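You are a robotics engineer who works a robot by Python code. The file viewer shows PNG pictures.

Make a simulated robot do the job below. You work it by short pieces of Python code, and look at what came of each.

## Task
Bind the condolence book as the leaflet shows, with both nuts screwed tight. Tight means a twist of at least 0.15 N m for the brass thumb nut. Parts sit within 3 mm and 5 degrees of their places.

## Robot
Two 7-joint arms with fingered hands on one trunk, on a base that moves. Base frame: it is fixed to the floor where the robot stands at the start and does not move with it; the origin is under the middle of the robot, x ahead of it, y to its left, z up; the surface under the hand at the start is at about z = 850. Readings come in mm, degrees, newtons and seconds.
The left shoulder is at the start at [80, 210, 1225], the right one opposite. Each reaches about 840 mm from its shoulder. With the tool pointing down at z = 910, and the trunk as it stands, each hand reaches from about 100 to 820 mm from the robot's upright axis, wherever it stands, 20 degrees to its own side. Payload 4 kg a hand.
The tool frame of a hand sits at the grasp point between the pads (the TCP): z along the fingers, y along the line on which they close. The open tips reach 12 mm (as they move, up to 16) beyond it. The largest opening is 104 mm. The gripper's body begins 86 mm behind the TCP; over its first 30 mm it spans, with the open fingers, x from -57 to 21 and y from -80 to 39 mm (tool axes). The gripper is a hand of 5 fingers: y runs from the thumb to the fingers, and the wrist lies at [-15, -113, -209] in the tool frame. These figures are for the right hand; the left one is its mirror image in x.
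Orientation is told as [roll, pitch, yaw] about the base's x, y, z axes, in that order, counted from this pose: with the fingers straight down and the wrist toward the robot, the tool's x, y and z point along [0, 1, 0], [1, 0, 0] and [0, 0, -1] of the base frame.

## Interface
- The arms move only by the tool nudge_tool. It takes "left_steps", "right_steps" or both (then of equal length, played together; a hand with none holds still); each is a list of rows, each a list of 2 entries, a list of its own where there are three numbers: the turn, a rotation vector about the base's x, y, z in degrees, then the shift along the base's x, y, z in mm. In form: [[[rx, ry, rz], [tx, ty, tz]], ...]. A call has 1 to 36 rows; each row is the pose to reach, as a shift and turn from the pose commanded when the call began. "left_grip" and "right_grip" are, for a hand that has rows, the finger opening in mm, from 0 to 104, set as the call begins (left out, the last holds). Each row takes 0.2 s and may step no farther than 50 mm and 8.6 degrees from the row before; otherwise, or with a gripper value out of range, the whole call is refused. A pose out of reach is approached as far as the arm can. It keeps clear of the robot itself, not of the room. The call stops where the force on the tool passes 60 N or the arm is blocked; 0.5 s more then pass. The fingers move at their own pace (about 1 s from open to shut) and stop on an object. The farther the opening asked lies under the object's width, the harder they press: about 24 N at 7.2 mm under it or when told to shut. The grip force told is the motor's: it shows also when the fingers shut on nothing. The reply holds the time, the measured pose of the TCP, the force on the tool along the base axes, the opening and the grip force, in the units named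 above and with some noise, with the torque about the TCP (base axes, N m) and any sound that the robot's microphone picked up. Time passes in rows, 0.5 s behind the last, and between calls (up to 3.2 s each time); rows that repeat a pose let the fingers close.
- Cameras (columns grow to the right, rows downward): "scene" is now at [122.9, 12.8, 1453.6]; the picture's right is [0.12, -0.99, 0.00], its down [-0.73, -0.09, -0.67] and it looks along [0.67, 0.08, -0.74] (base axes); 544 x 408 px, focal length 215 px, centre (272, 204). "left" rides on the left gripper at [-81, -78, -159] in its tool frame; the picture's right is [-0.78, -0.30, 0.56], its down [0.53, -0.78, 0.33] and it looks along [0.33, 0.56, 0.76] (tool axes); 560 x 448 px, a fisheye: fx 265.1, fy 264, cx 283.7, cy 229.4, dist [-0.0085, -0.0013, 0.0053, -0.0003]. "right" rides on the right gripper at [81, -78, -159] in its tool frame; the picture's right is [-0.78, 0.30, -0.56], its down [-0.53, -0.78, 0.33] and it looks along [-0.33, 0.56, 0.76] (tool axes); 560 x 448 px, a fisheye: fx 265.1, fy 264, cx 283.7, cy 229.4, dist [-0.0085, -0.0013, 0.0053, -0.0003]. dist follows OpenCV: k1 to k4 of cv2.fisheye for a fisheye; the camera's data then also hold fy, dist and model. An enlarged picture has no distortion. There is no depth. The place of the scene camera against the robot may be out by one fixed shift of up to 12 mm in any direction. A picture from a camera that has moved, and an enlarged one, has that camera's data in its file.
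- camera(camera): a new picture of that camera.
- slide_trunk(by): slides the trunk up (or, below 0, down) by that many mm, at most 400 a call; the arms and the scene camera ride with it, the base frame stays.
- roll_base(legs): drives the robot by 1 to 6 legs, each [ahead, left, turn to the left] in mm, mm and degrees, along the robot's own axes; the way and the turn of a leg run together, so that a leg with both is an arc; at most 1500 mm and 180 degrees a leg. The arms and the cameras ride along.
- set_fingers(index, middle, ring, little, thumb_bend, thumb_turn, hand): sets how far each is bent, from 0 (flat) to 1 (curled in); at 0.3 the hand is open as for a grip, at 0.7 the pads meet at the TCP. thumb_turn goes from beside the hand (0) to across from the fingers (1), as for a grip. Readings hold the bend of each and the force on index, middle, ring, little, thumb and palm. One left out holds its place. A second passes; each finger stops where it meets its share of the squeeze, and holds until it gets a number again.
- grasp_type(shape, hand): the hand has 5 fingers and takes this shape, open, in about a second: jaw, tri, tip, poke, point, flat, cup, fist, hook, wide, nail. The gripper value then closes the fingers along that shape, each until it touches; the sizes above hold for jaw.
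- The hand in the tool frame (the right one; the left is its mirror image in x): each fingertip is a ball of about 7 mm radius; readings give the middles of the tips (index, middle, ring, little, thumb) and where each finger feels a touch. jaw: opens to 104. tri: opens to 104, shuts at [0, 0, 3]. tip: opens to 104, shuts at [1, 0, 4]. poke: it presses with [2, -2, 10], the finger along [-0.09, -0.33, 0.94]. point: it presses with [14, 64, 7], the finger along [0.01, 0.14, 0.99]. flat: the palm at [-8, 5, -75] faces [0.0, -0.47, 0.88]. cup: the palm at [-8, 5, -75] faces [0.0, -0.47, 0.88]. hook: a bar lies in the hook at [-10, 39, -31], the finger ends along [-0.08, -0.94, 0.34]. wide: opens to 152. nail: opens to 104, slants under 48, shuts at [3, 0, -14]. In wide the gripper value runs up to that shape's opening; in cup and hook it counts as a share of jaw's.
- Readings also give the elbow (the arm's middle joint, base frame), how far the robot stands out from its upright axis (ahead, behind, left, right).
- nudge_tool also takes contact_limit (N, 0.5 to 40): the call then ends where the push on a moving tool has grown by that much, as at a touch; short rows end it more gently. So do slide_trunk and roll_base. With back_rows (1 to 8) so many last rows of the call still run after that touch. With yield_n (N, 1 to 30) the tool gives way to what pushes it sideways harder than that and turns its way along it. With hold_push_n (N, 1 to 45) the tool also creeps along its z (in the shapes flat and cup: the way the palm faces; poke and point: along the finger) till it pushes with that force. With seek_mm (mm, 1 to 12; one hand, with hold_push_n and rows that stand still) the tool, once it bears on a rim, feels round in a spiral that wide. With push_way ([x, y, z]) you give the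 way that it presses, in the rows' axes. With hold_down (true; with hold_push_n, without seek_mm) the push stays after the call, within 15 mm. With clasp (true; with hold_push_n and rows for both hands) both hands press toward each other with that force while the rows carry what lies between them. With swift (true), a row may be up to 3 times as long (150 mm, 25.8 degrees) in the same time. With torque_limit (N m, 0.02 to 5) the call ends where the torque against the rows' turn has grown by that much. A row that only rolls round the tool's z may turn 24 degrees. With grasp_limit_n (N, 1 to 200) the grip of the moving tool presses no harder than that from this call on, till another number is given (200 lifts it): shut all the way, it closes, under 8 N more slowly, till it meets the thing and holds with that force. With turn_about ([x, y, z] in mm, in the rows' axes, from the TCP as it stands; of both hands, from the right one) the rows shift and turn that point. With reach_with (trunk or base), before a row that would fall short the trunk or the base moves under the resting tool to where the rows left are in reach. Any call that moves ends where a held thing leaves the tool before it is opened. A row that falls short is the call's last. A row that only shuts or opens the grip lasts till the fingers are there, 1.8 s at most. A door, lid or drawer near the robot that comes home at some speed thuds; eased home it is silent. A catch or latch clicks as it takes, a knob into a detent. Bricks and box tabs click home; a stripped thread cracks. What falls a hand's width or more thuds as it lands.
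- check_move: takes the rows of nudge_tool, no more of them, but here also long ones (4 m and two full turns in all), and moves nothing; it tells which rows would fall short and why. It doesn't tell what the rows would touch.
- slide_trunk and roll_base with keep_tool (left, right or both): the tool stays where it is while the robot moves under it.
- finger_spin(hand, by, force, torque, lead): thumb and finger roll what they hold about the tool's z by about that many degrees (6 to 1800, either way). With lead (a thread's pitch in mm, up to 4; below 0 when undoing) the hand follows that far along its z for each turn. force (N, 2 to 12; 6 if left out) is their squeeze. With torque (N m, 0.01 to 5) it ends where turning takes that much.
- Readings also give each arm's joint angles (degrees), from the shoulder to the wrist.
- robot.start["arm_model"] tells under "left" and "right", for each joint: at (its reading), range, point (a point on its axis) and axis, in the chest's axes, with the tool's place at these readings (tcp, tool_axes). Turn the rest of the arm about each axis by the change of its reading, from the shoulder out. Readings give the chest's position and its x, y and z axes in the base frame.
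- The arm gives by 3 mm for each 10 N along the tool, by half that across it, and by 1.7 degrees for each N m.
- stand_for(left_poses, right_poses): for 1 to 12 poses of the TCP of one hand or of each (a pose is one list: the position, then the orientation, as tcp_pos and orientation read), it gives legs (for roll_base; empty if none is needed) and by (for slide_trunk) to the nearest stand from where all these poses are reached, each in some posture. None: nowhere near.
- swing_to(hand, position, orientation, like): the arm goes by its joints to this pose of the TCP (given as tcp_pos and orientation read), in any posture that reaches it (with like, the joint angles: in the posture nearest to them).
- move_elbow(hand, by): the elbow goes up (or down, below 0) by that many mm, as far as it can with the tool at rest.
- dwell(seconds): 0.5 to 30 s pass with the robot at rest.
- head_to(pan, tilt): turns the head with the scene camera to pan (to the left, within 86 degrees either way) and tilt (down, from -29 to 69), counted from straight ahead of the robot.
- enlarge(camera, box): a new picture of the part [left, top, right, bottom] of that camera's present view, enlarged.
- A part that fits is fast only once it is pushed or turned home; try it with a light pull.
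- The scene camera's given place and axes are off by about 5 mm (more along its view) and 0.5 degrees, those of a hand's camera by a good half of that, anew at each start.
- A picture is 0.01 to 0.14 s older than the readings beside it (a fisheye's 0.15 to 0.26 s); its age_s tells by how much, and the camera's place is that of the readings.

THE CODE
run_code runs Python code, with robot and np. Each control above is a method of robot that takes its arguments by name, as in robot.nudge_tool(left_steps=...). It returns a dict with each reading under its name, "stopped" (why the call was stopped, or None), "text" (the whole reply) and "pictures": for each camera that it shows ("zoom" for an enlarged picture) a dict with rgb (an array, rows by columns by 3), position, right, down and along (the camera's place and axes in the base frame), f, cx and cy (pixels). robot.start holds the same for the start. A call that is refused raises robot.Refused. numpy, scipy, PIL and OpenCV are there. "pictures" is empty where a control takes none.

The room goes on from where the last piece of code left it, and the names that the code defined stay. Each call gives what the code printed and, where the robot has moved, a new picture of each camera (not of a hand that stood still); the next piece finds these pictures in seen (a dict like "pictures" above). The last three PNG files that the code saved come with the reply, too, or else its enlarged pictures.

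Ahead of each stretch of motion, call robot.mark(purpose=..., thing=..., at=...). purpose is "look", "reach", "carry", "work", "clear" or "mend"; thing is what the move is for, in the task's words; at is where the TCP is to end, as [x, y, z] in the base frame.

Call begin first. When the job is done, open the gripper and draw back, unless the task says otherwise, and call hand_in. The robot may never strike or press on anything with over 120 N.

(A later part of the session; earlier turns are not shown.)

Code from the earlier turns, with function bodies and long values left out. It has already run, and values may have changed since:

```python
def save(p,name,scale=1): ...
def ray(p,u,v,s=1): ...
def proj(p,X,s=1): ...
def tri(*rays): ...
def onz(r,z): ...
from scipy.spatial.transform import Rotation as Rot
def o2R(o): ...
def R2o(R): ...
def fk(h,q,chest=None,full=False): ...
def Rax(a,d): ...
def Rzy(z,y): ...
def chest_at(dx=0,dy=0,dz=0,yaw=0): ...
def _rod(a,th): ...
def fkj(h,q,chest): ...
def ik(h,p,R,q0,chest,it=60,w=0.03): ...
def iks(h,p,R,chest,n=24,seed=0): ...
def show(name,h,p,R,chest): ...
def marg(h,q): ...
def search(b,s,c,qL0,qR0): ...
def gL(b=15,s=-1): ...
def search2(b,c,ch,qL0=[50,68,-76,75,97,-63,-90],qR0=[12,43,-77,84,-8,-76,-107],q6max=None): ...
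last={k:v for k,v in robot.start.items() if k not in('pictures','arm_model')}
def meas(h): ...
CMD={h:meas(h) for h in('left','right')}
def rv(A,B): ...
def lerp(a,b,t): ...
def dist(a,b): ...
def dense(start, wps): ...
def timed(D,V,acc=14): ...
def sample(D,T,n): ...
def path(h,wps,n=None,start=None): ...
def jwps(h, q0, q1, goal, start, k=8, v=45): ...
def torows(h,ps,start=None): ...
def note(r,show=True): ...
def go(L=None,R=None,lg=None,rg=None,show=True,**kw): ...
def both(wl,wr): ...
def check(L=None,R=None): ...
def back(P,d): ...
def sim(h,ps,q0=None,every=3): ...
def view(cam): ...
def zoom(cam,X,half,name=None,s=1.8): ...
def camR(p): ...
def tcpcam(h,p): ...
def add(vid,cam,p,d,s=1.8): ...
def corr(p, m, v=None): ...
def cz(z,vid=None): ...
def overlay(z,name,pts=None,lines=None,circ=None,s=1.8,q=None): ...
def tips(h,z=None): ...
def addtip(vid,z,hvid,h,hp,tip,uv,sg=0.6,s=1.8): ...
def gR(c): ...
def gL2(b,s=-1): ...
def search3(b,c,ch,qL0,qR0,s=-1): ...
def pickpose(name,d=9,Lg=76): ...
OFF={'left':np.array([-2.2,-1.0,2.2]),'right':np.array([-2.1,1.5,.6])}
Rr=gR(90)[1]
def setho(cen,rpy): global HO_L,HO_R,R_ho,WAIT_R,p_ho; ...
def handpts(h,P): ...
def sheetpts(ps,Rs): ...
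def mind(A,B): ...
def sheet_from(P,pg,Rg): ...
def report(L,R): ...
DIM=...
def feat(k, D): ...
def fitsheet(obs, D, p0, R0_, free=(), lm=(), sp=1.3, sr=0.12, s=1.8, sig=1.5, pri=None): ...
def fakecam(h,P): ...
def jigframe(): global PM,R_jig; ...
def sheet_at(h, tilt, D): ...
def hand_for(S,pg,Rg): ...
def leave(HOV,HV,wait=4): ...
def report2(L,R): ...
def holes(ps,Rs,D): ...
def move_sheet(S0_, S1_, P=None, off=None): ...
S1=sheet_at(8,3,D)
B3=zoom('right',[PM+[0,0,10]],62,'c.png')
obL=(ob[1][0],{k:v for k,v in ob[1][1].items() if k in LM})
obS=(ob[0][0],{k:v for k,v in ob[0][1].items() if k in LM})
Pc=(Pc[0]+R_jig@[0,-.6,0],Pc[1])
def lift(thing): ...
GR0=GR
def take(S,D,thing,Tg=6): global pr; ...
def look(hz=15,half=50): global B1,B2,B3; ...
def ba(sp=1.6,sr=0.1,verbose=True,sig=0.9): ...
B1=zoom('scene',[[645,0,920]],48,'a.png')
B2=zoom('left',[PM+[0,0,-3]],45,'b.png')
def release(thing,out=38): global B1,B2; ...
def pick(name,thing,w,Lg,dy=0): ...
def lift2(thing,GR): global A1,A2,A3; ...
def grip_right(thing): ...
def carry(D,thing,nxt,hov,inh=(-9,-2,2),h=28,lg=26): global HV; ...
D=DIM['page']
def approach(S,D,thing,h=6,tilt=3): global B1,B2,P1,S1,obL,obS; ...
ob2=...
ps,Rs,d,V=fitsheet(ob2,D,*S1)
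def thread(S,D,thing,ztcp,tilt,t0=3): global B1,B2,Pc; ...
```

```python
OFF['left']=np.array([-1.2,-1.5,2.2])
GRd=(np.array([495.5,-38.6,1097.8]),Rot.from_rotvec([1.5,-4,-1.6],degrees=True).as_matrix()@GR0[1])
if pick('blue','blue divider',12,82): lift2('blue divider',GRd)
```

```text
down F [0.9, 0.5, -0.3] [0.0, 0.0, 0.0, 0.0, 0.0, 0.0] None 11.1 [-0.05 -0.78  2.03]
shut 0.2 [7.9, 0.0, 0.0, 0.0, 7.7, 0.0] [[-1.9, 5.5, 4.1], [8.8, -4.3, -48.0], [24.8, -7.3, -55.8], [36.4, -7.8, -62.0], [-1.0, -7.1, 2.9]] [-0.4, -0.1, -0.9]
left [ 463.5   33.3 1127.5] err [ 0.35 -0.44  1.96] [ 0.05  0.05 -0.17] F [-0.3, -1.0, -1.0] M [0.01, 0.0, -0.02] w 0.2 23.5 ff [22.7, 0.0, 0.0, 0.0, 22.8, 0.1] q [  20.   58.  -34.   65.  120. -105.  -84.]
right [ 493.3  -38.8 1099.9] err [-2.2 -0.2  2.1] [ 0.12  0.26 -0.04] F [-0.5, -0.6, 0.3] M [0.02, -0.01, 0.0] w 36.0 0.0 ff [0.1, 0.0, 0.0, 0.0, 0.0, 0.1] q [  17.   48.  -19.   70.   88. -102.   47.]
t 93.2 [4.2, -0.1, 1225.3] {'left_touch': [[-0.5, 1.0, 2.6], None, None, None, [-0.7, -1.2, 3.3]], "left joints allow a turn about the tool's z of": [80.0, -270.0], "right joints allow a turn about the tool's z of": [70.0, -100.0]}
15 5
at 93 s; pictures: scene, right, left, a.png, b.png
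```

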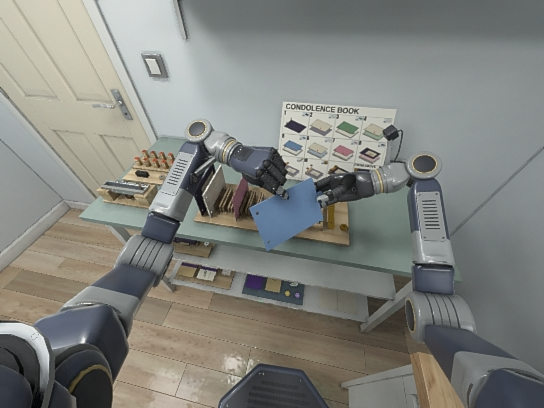

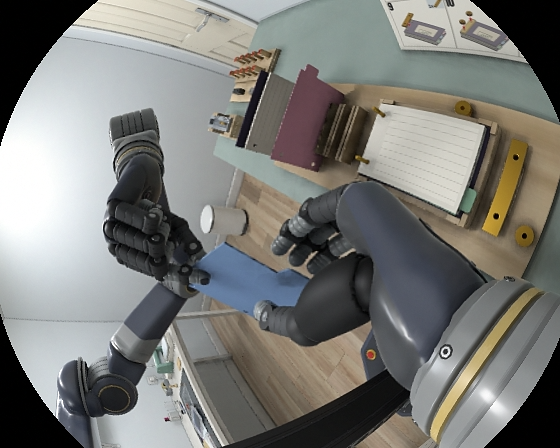

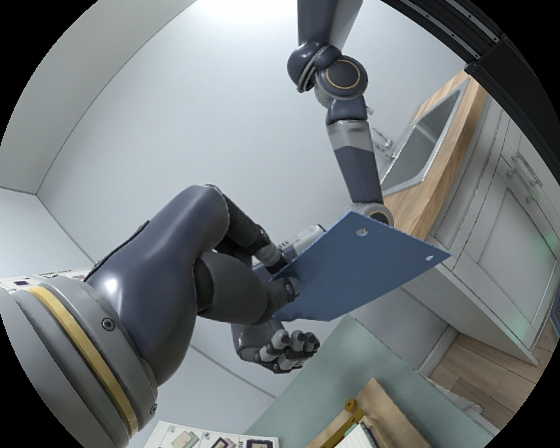

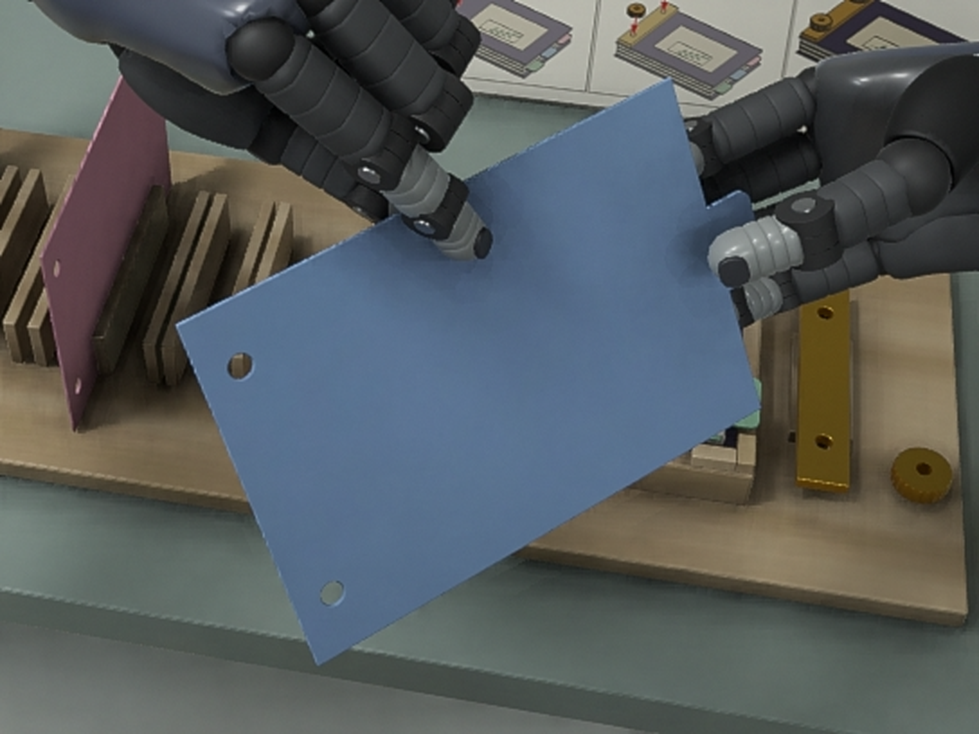

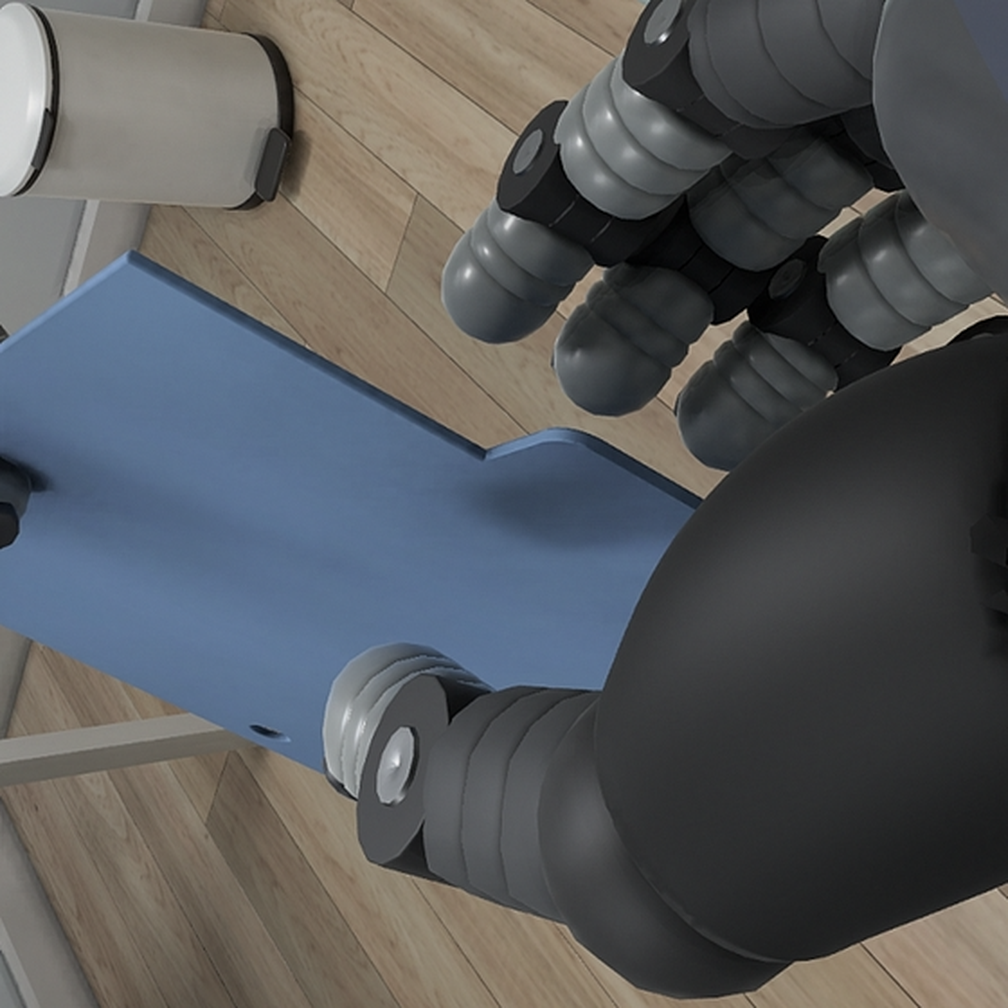

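```python
D=dict(DIM['div'],t=1.6,Ls=161.3,W=112.1);DIM['div']=D
if grip_right('blue divider'):
    S=carry(D,'blue divider','p1',[0,-30,75],inh=(-8,2,1.5),h=20);look(16,44)
```

```text
0.1 [14.6, 6.7, 3.1, 0.0, 24.0, 0.0] [[10.4, 5.4, 2.3], [-8.2, 4.1, 3.8], [-27.6, 2.1, -0.7], [-42.2, 1.1, -12.0], [1.2, -5.7, 2.3]] [-1.1, -0.2, 0.1] [0.5, 0.5, 1.4]
left [ 660.6  260.4 1045.6] err [ 0.29 -1.58  1.87] [ 0.21  0.08 -0.1 ] F [-0.3, 0.6, 0.7] M [-0.01, 0.02, 0.0] w 27.4 0.0 ff [0.0, 0.0, 0.0, 0.1, 0.0, 0.0] q [ 34.  76. -44.  45.  85. -89. -99.]
right [647.2 -77.  954.9] err [-1.63 -0.42  0.78] [-0.38 -0.01 -0.22] F [-0.9, 0.2, 0.7] M [-0.01, 0.0, 0.01] w 0.1 23.8 ff [12.8, 6.4, 2.4, 0.1, 21.2, 0.0] q [ 16.  53. -23.  47.  65. -85.  93.]
t 100.6 [4.5, 0.4, 1224.9] {'left_mean force': [0.17, 0.14, -0.07], 'right_mean force': [-0.02, 0.23, 0.08], 'right_touch': [[8.1, 1.5, 3.4], [-8.8, -1.7, 4.2], [-26.0, -4.6, -1.3], None, [0.0, -1.5, 1.7]], "left joints allow a turn about the tool's z of": [60.0, -270.0], "right joints allow a turn about the tool's z of": [30.0, -130.0]}
[[6.8, 6.6, 3.0], [-9.8, 2.4, 4.1], [-26.5, -0.3, -1.4], [-42.2, 1.1, -12.0], [0.8, -6.3, 2.2]]
at 101 s; pictures: scene, right, left, a.png, b.png, c.png
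```

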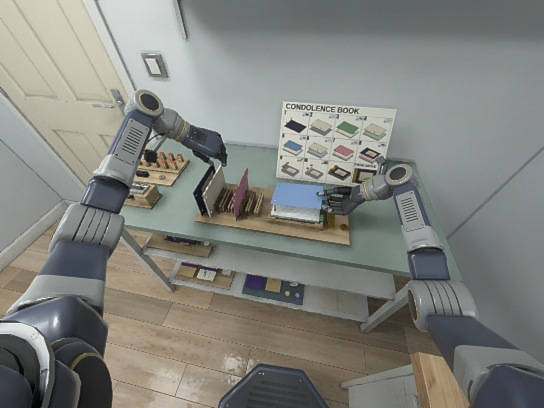

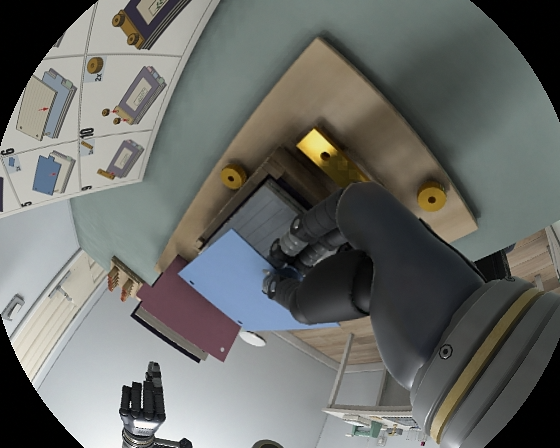

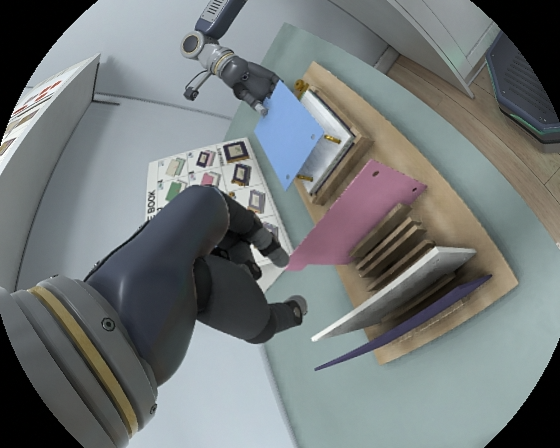

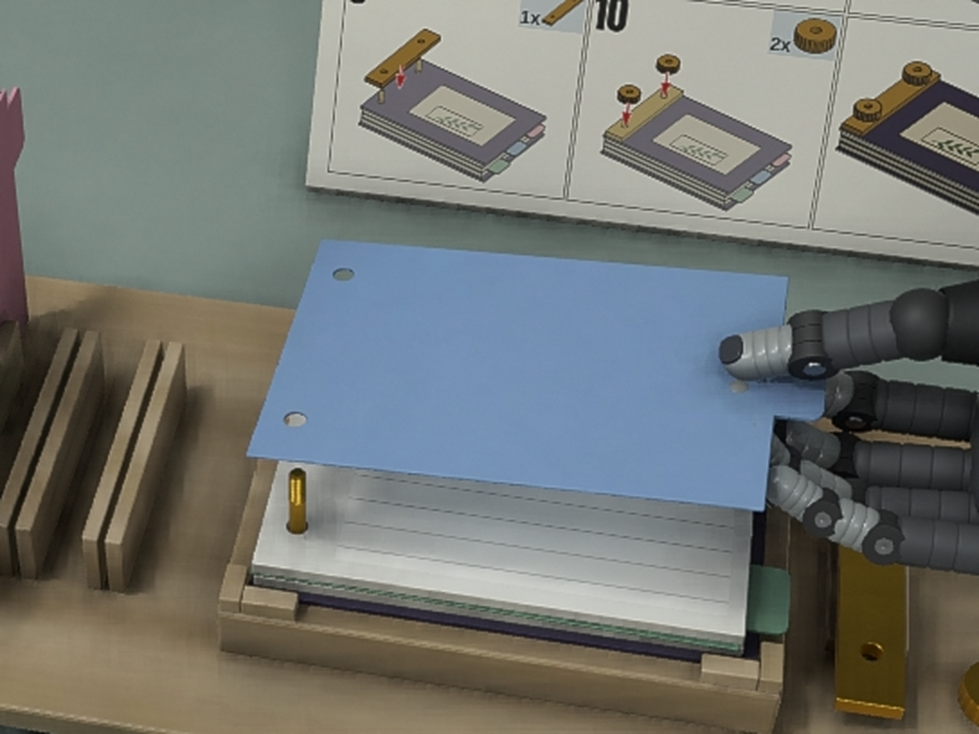

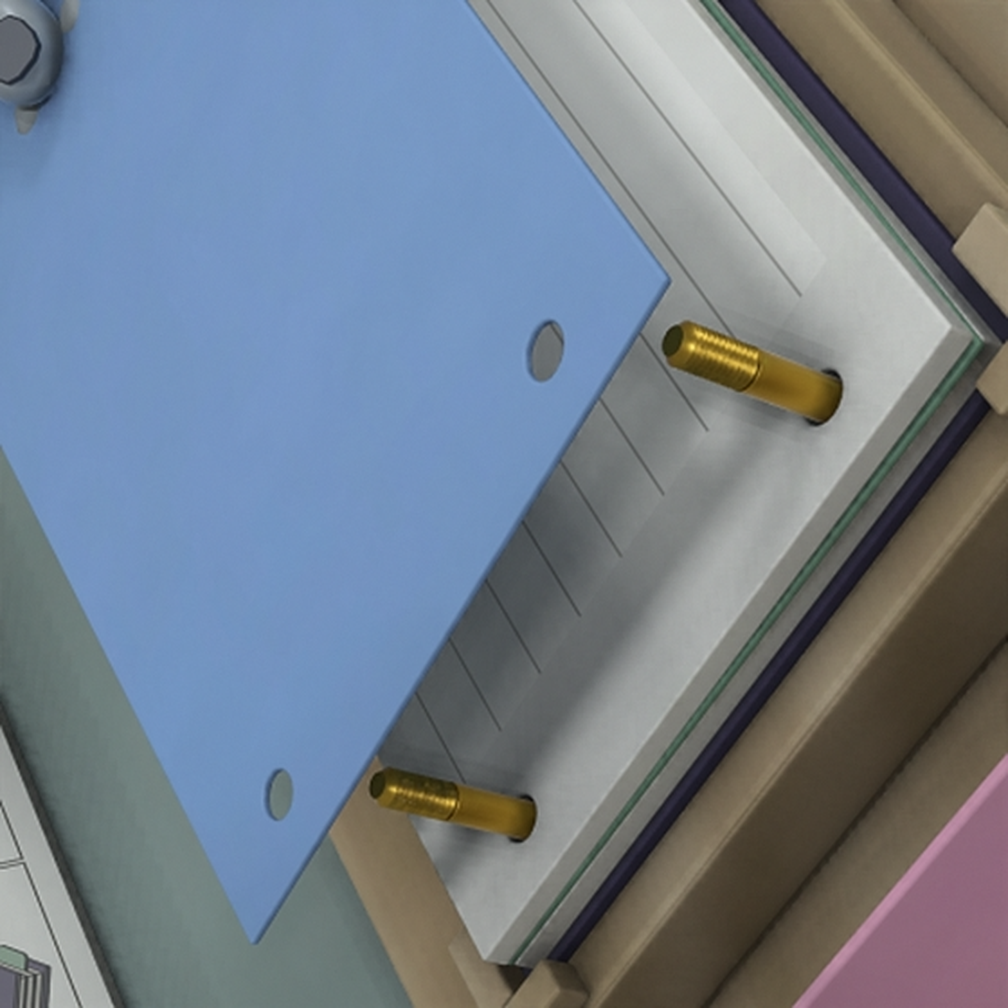

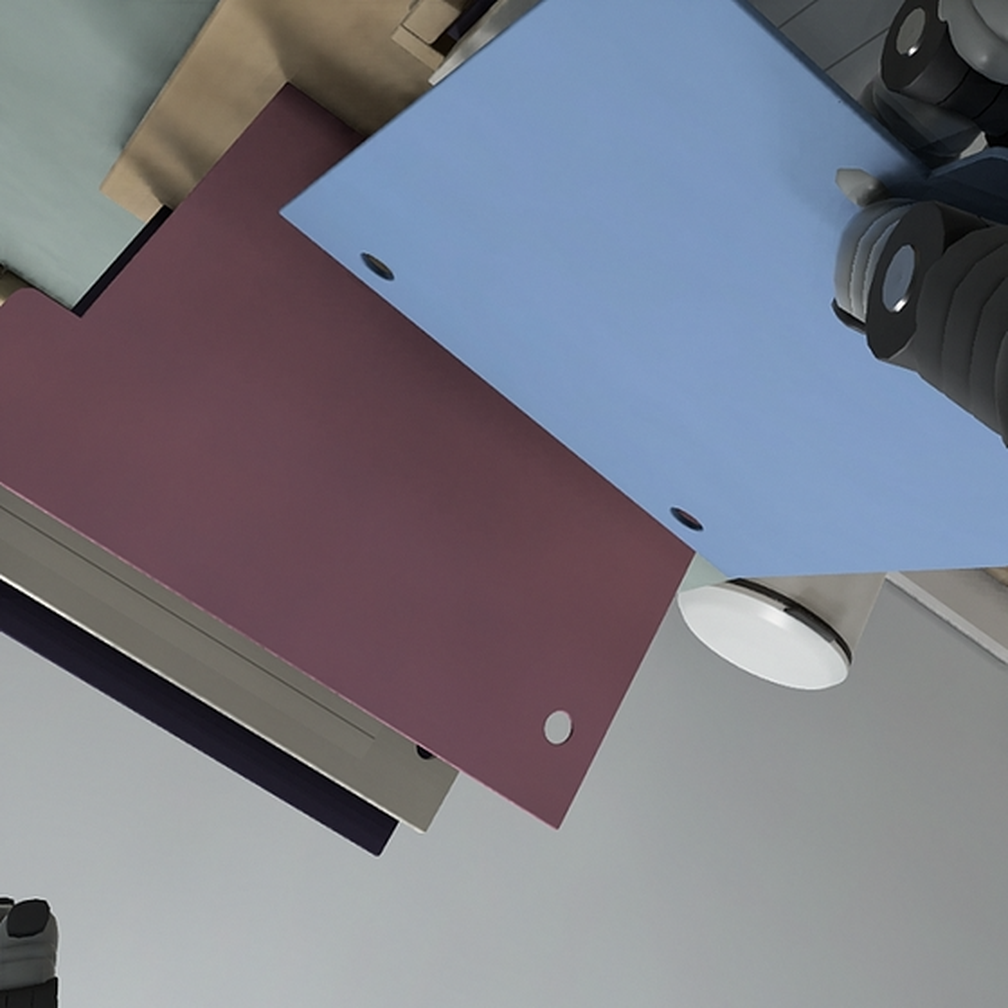

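```python
ob=[(B1,{'stu':(321,239),'ftu':(788,278),'sbu':(247,454),'fbu':(764,508),'htu':(343,274),'hbu':(295,419),'PN':(297,472),'SHn':(872,651)}),
(B2,{'sbu':(667,278),'stu':(253,944),'hbu':(545,350),'htu':(278,794),'PN':(673,342),'PF':(379,785)}),
(B3,{'stu':(279,213),'htu':(377,266),'hbu':(686,519),'sbu':(726,579)})]
ps,Rs,d,V=fitsheet(ob,D,*S);holes(ps,Rs,D)
print('in hand',Rs.T@(CMD['right'][0]-ps),Rs.T@rv(Rs@Rr,CMD['right'][1]))
approach((ps,Rs),D,'blue divider',h=5,tilt=3.5)
```

```text
rms 0.66 [] {}
   left [ 0.51 -2.15 -1.1   0.01  0.08 -0.02]
   right [-0.16  1.38  2.14  0.08 -0.06  0.03]
   scene [ 0.09  0.08 -0.14  0.01 -0.   -0.01]
PN hole - post (L,T,up) [-1.82  5.98 17.52]
PF hole - post (L,T,up) [ 0.92  5.79 13.17]
sheet turn about L,T,N [-3.38 -4.82 -1.95]
in hand [155.38  10.79  -0.98] [-11.43   0.    -0.17]
[647.42 -77.01 940.73]
None [-0.5, 1.0, 0.9] [14.0, 7.2, 1.6, 0.1, 20.3, 0.0] [-1.42  0.11  0.77]
at 102 s; pictures: scene, right, a.png, b.png
```

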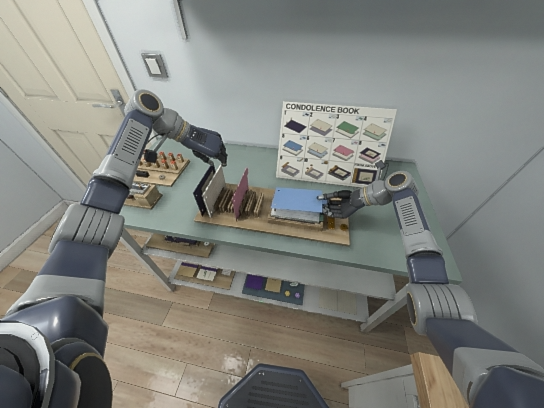

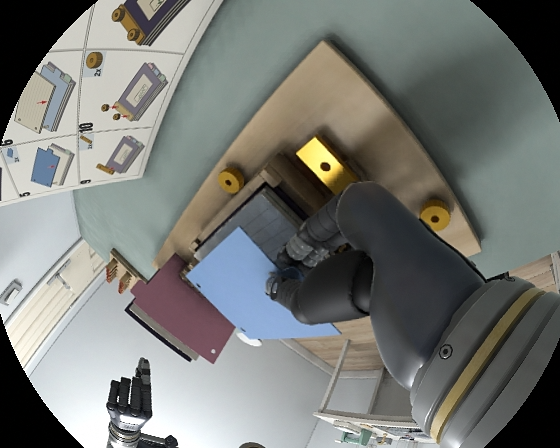

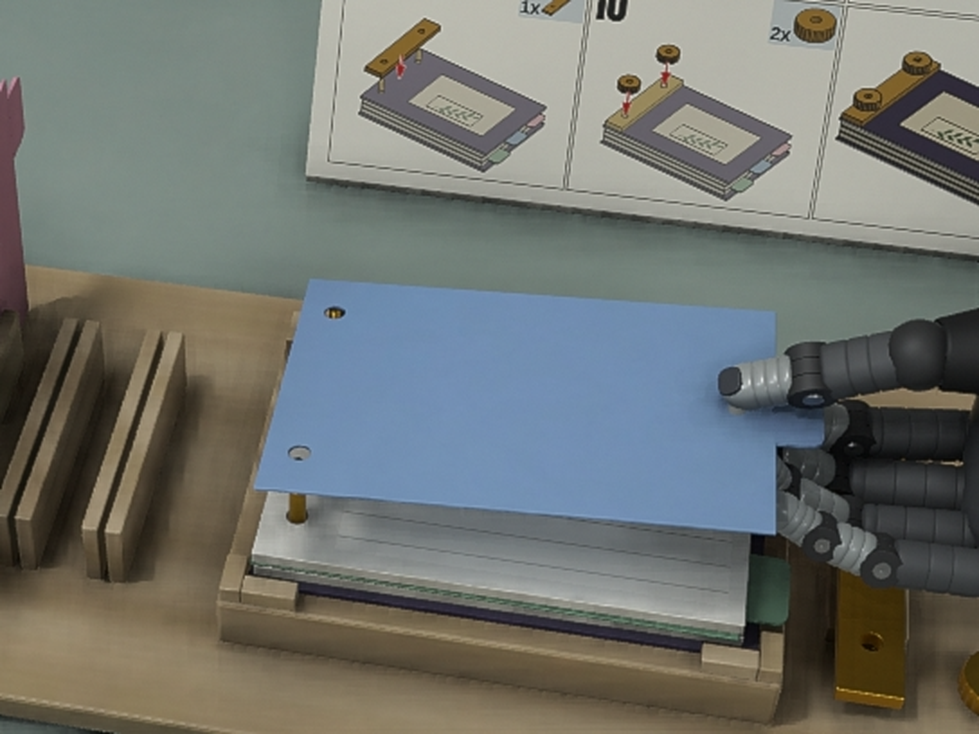

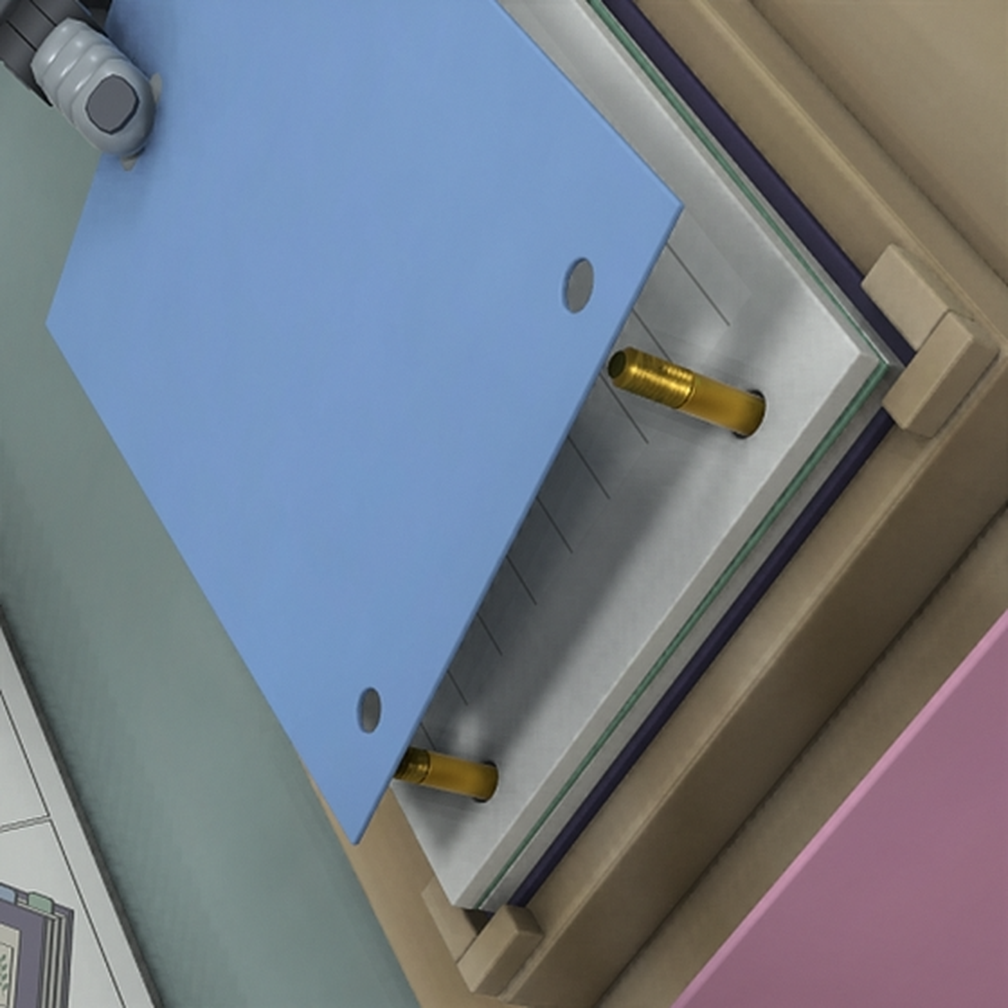

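```python
print(last['right_fingertips'],last.get('right_touch'),last['right_bend'])
ob2=[(B1,{'stu':(310,279),'ftu':(775,312),'sbu':(255,487),'fbu':(776,533),'htu':(334,313),'hbu':(299,453),'SHn':(872,641)}),
(B2,{'sbu':(679,204),'stu':(353,844),'hbu':(578,285),'htu':(369,710),'ftu':(46,323),'PN':(617,364)}),obL,obS]
ps,Rs,d,V=fitsheet(ob2,D,*S1);holes(ps,Rs,D)
print('in hand',Rs.T@(CMD['right'][0]-ps),Rs.T@rv(Rs@Rr,CMD['right'][1]))
z=zoom('right',[CMD['right'][0]],60,'a.png');z=zoom('scene',[CMD['right'][0]],25,'b.png')
```

```text
[[0.8, 6.4, 3.2], [-9.8, 2.4, 4.1], [-27.3, -1.5, -2.9], [-42.2, 1.1, -12.0], [-0.5, -5.1, 2.3]] [[1.9, 3.0, 3.1], [-7.9, 0.0, 3.6], [-24.8, -6.5, -3.2], None, [-2.6, -1.1, 2.1]] [0.7, 0.71, 0.73, 0.72, 0.72, 1.0]
rms 0.6 [] {}
   left [ 0.18 -1.78 -1.08 -0.01  0.01 -0.03]
   scene [-0.    0.01  0.1  -0.01  0.01  0.04]
PN hole - post (L,T,up) [ 2.05 -7.74 11.69]
PF hole - post (L,T,up) [ 0.11 -8.32  2.64]
sheet turn about L,T,N [-6.85 -2.9   1.66]
in hand [154.89  14.24   0.15] [-18.23   0.8    1.63]
at 102 s; pictures: a.png, b.png
```

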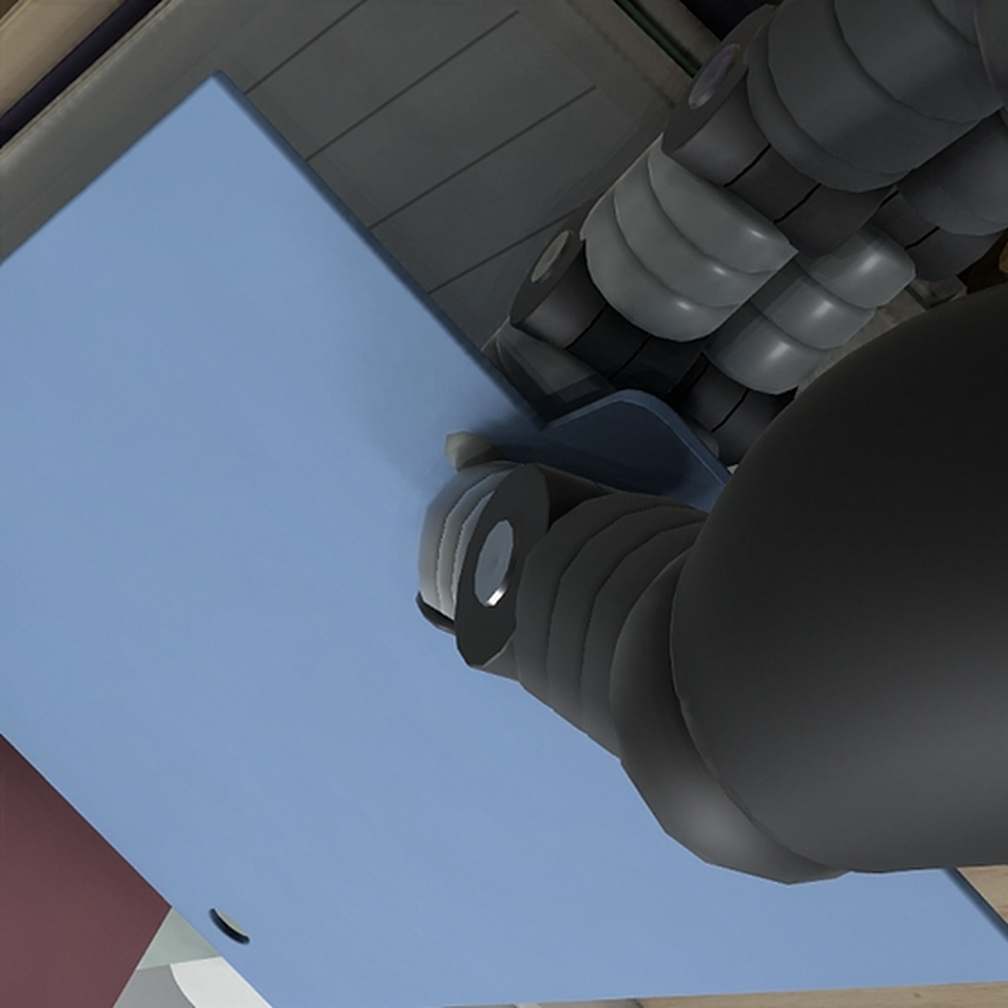

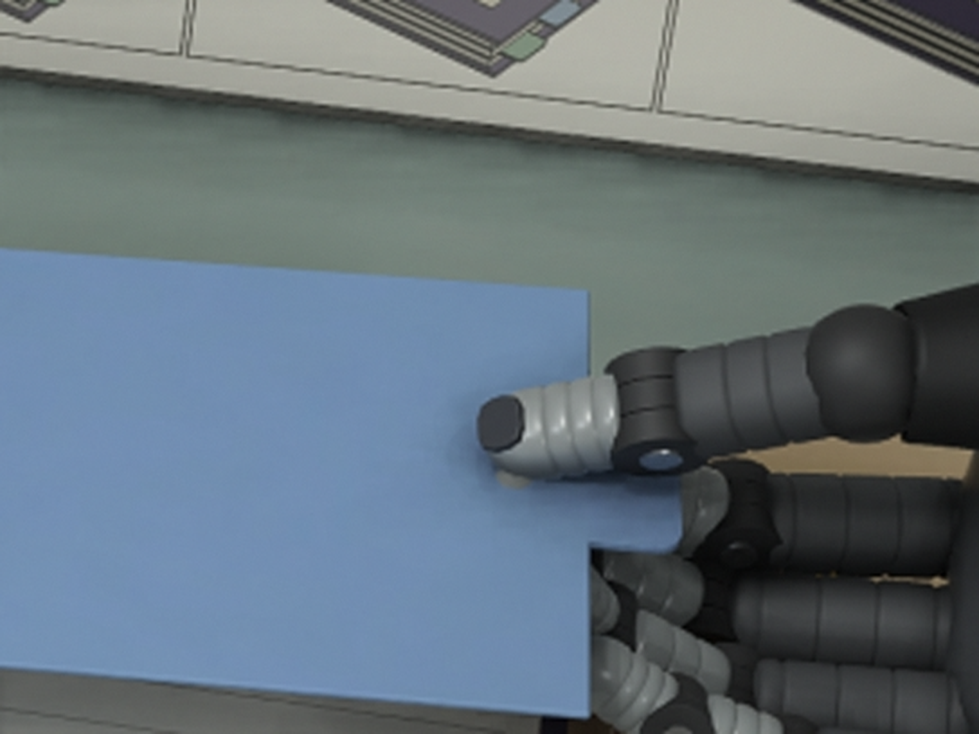

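```python
S1=sheet_at(5,3.5,D);P1=move_sheet((ps,Rs),S1);print(P1[0])
robot.mark(purpose='mend',thing='blue divider',at=[float(x) for x in P1[0]])
R=path('right',[(*P1,12)]);r=go(None,R+[R[-1]]*2,show=False);print(r['stopped'],r['right_contact_force'],r['right_finger forces'],r['right_fingertips'])
B1=zoom('scene',[[645,0,925]],48,'a.png');B2=zoom('left',[PM+[0,0,3]],50,'b.png')
```

```text
[650.9  -76.41 941.54]
None [-0.1, 0.3, -0.8] [14.0, 5.0, 3.1, 0.0, 22.1, 0.0] [[7.5, 5.7, 2.8], [-10.7, 3.0, 3.9], [-26.2, 1.0, -2.7], [-42.2, 1.1, -12.0], [-0.5, -5.7, 3.4]]
at 103 s; pictures: scene, right, a.png, b.png
```

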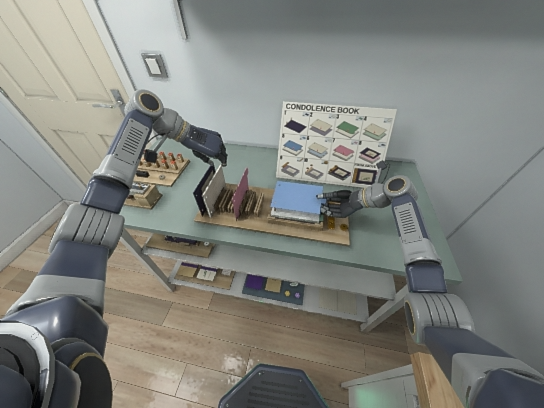

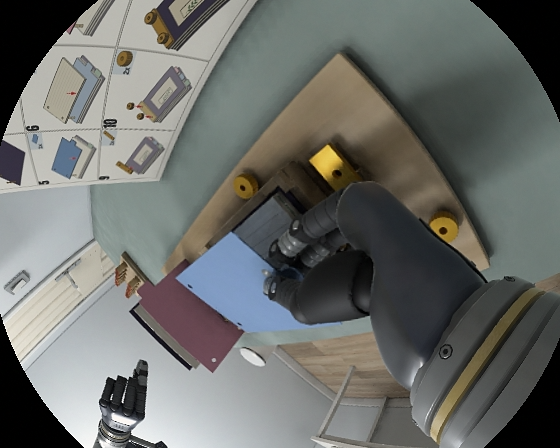

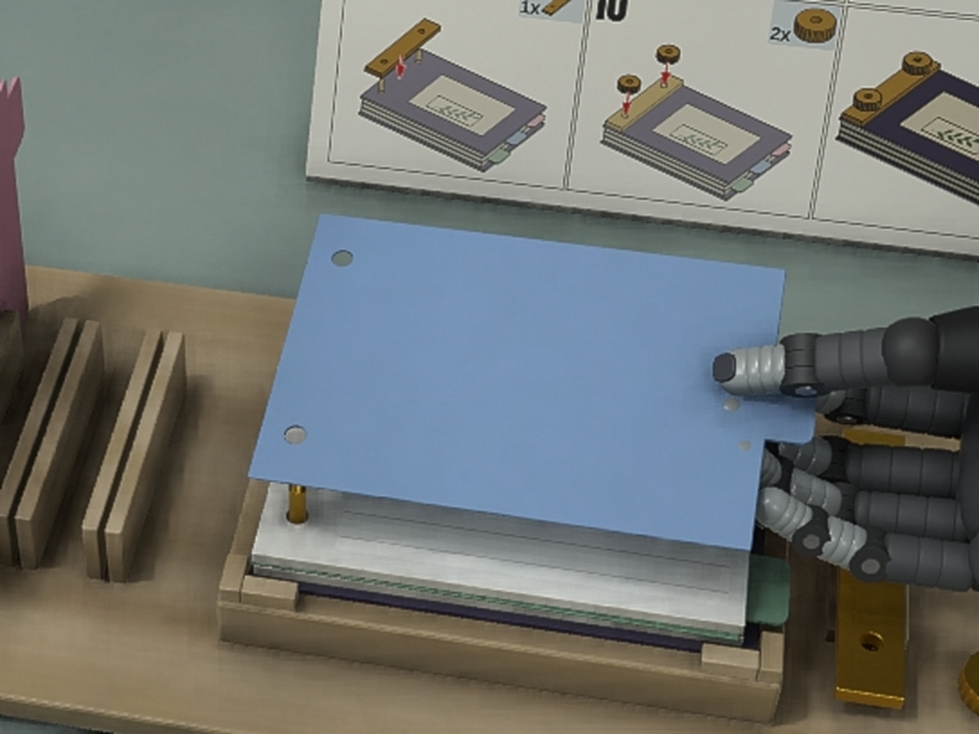

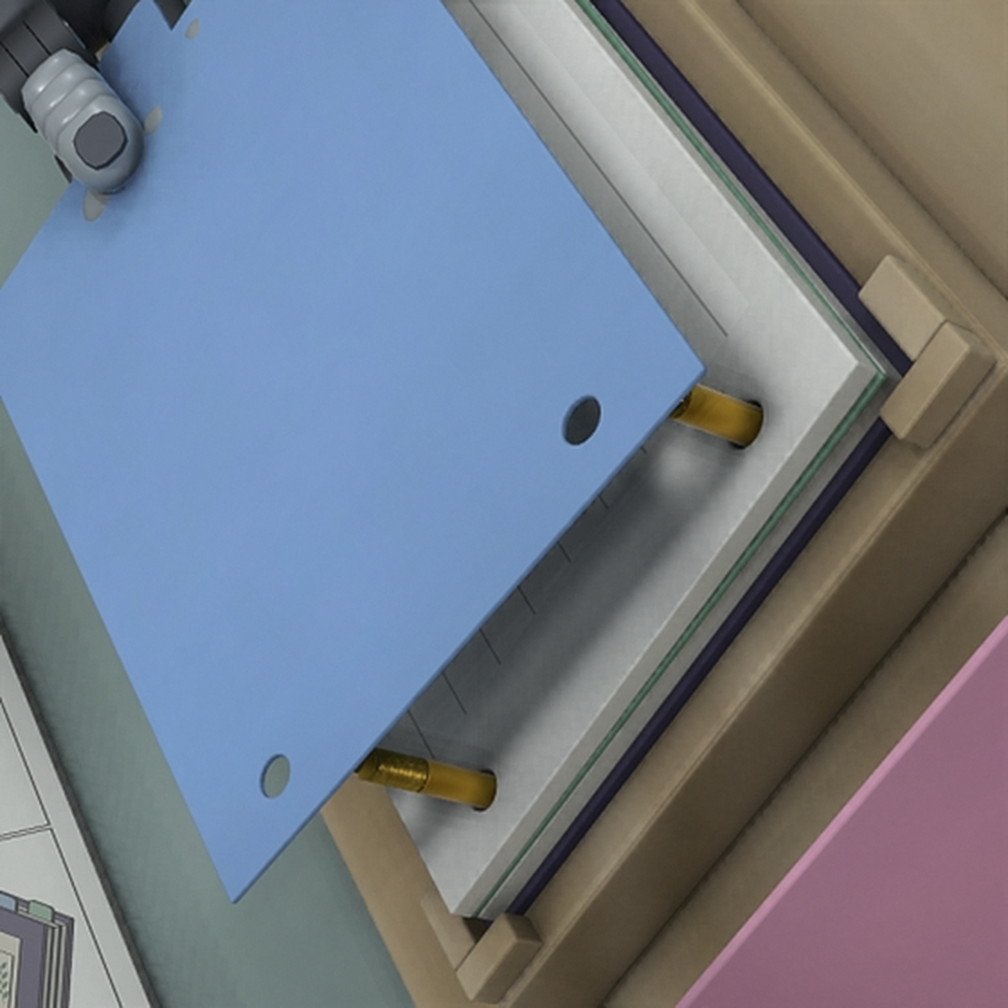

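```python
def inhand_px():
    z=robot.enlarge(camera='right',box=[160,210,300,350])['pictures']['zoom'];a=z['rgb'].astype(int);m=(a[...,2]-a[...,0]>45)&(a[...,2]>130)
    ys,xs=np.nonzero(m);i=xs.argmin();j=ys.argmin();return (xs[i],ys[i]),(xs[j],ys[j])
print(inhand_px())
for i in range(3):
    r=robot.dwell(seconds=0.5);note(r,False);print(r['time'],r['right_fingertips'],r['right_finger forces'],inhand_px())
```

```text
((np.int64(102), np.int64(252)), (np.int64(315), np.int64(81)))
103.8 [[5.5, 6.7, 3.9], [-10.7, 3.0, 3.9], [-25.9, 0.4, -2.6], [-42.2, 1.1, -12.0], [0.1, -4.9, 2.0]] [12.6, 5.4, 2.5, 0.0, 20.2, 0.0] ((np.int64(128), np.int64(242)), (np.int64(329), np.int64(67)))
104.3 [[5.5, 6.7, 3.9], [-10.7, 3.0, 3.9], [-25.9, 0.4, -2.6], [-42.2, 1.1, -12.0], [0.1, -4.9, 2.0]] [12.6, 5.4, 2.5, 0.0, 20.3, 0.1] ((np.int64(129), np.int64(241)), (np.int64(329), np.int64(67)))
104.8 [[5.5, 6.7, 3.9], [-11.3, 2.8, 3.2], [-25.9, 0.4, -2.6], [-42.2, 1.1, -12.0], [0.1, -4.9, 2.0]] [12.7, 4.7, 2.5, 0.1, 19.7, 0.1] ((np.int64(129), np.int64(241)), (np.int64(329), np.int64(67)))
at 105 s; pictures: scene, 269_zoom.png, 271_zoom.png, 273_zoom.png
```

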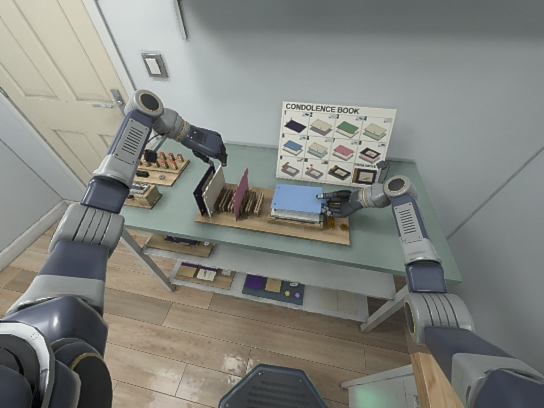

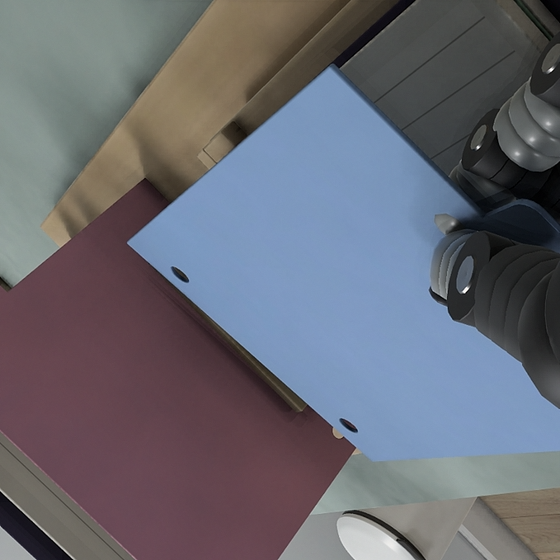

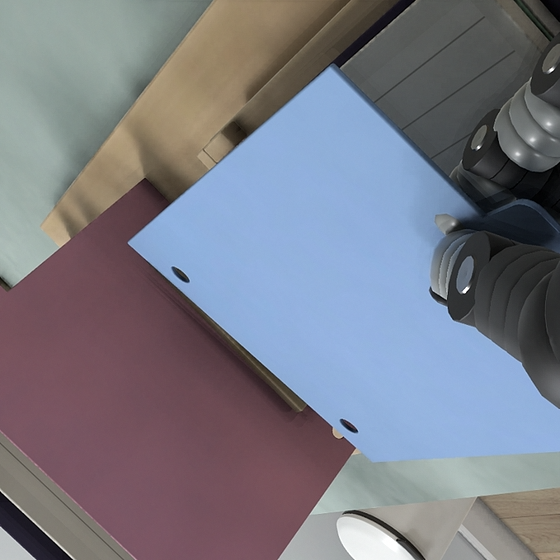

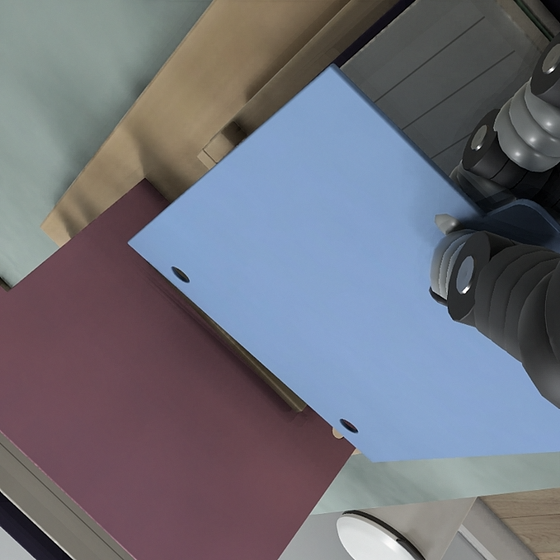

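```python
B1=zoom('scene',[[645,0,925]],48,'a.png');B2=zoom('left',[PM+[0,0,3]],50,'b.png')
```

```text
at 105 s; pictures: a.png, b.png
```

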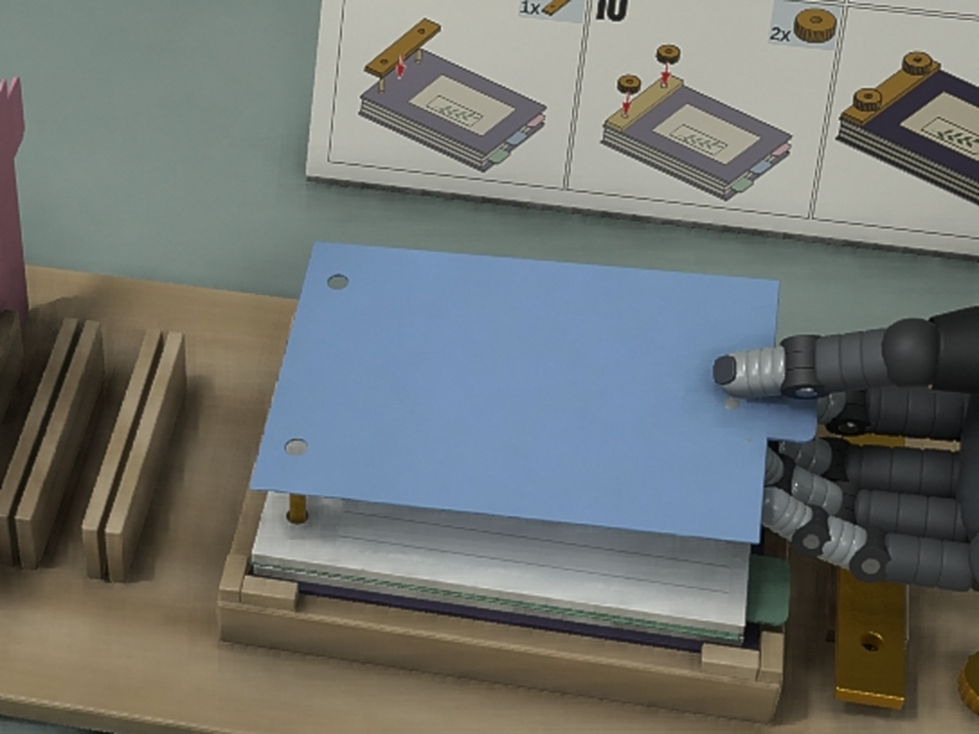

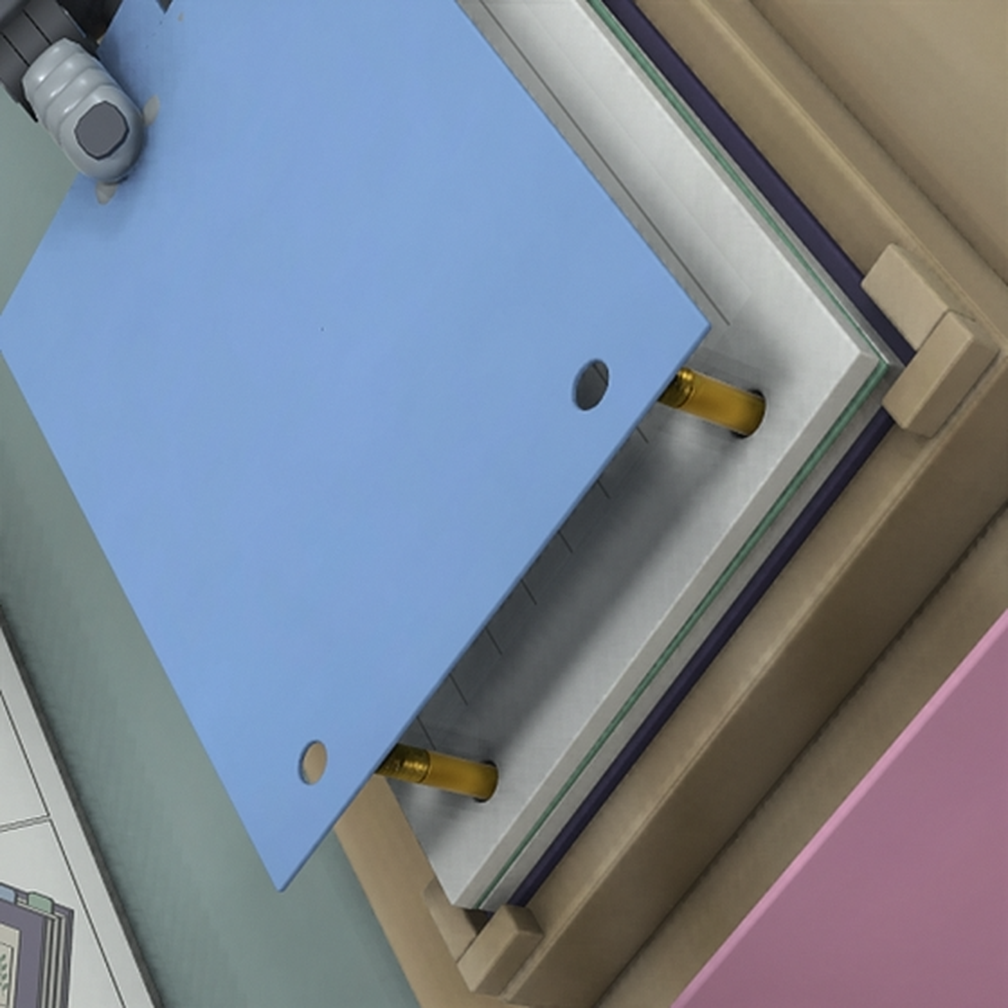

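```python
ob2=[(B1,{'stu':(315,242),'ftu':(779,281),'sbu':(251,487),'fbu':(758,541),'htu':(338,281),'hbu':(296,447),'SHn':(872,641)}),
(B2,{'sbu':(707,325),'stu':(280,892),'hbu':(590,384),'htu':(313,762)}),obL,obS]
ps,Rs,d,V=fitsheet(ob2,D,*S1);holes(ps,Rs,D)
print('in hand',Rs.T@(CMD['right'][0]-ps),Rs.T@rv(Rs@Rr,CMD['right'][1]))
S1=sheet_at(4,4,D);P1=move_sheet((ps,Rs),S1);print(P1[0])
robot.mark(purpose='carry',thing='blue divider',at=[float(x) for x in P1[0]])
R=path('right',[(*P1,6)]);r=go(None,R+[R[-1]]*2,show=False);print(r['stopped'],r['right_finger forces'],r['right_fingertips'],inhand_px())
B1=zoom('scene',[[645,0,925]],48,'a.png');B2=zoom('left',[PM+[0,0,3]],50,'b.png')
```

```text
rms 0.56 [] {}
   left [ 0.14 -1.53 -0.87 -0.01  0.03 -0.04]
   scene [-0.21 -0.07  0.36  0.02 -0.01 -0.  ]
PN hole - post (L,T,up) [-1.09  3.83  2.28]
PF hole - post (L,T,up) [-0.68  3.67  6.99]
sheet turn about L,T,N [ 3.63 -3.63 -0.43]
in hand [155.55  11.68  -1.05] [-14.62   0.64   1.09]
[648.51 -77.02 941.39]
None [12.8, 3.8, 2.7, 0.1, 19.2, 0.0] [[5.5, 6.7, 3.9], [-11.3, 2.8, 3.2], [-25.9, 0.4, -2.6], [-42.2, 1.1, -12.0], [0.1, -4.9, 2.0]] ((np.int64(129), np.int64(240)), (np.int64(330), np.int64(67)))
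at 106 s; pictures: scene, right, a.png, b.png
```

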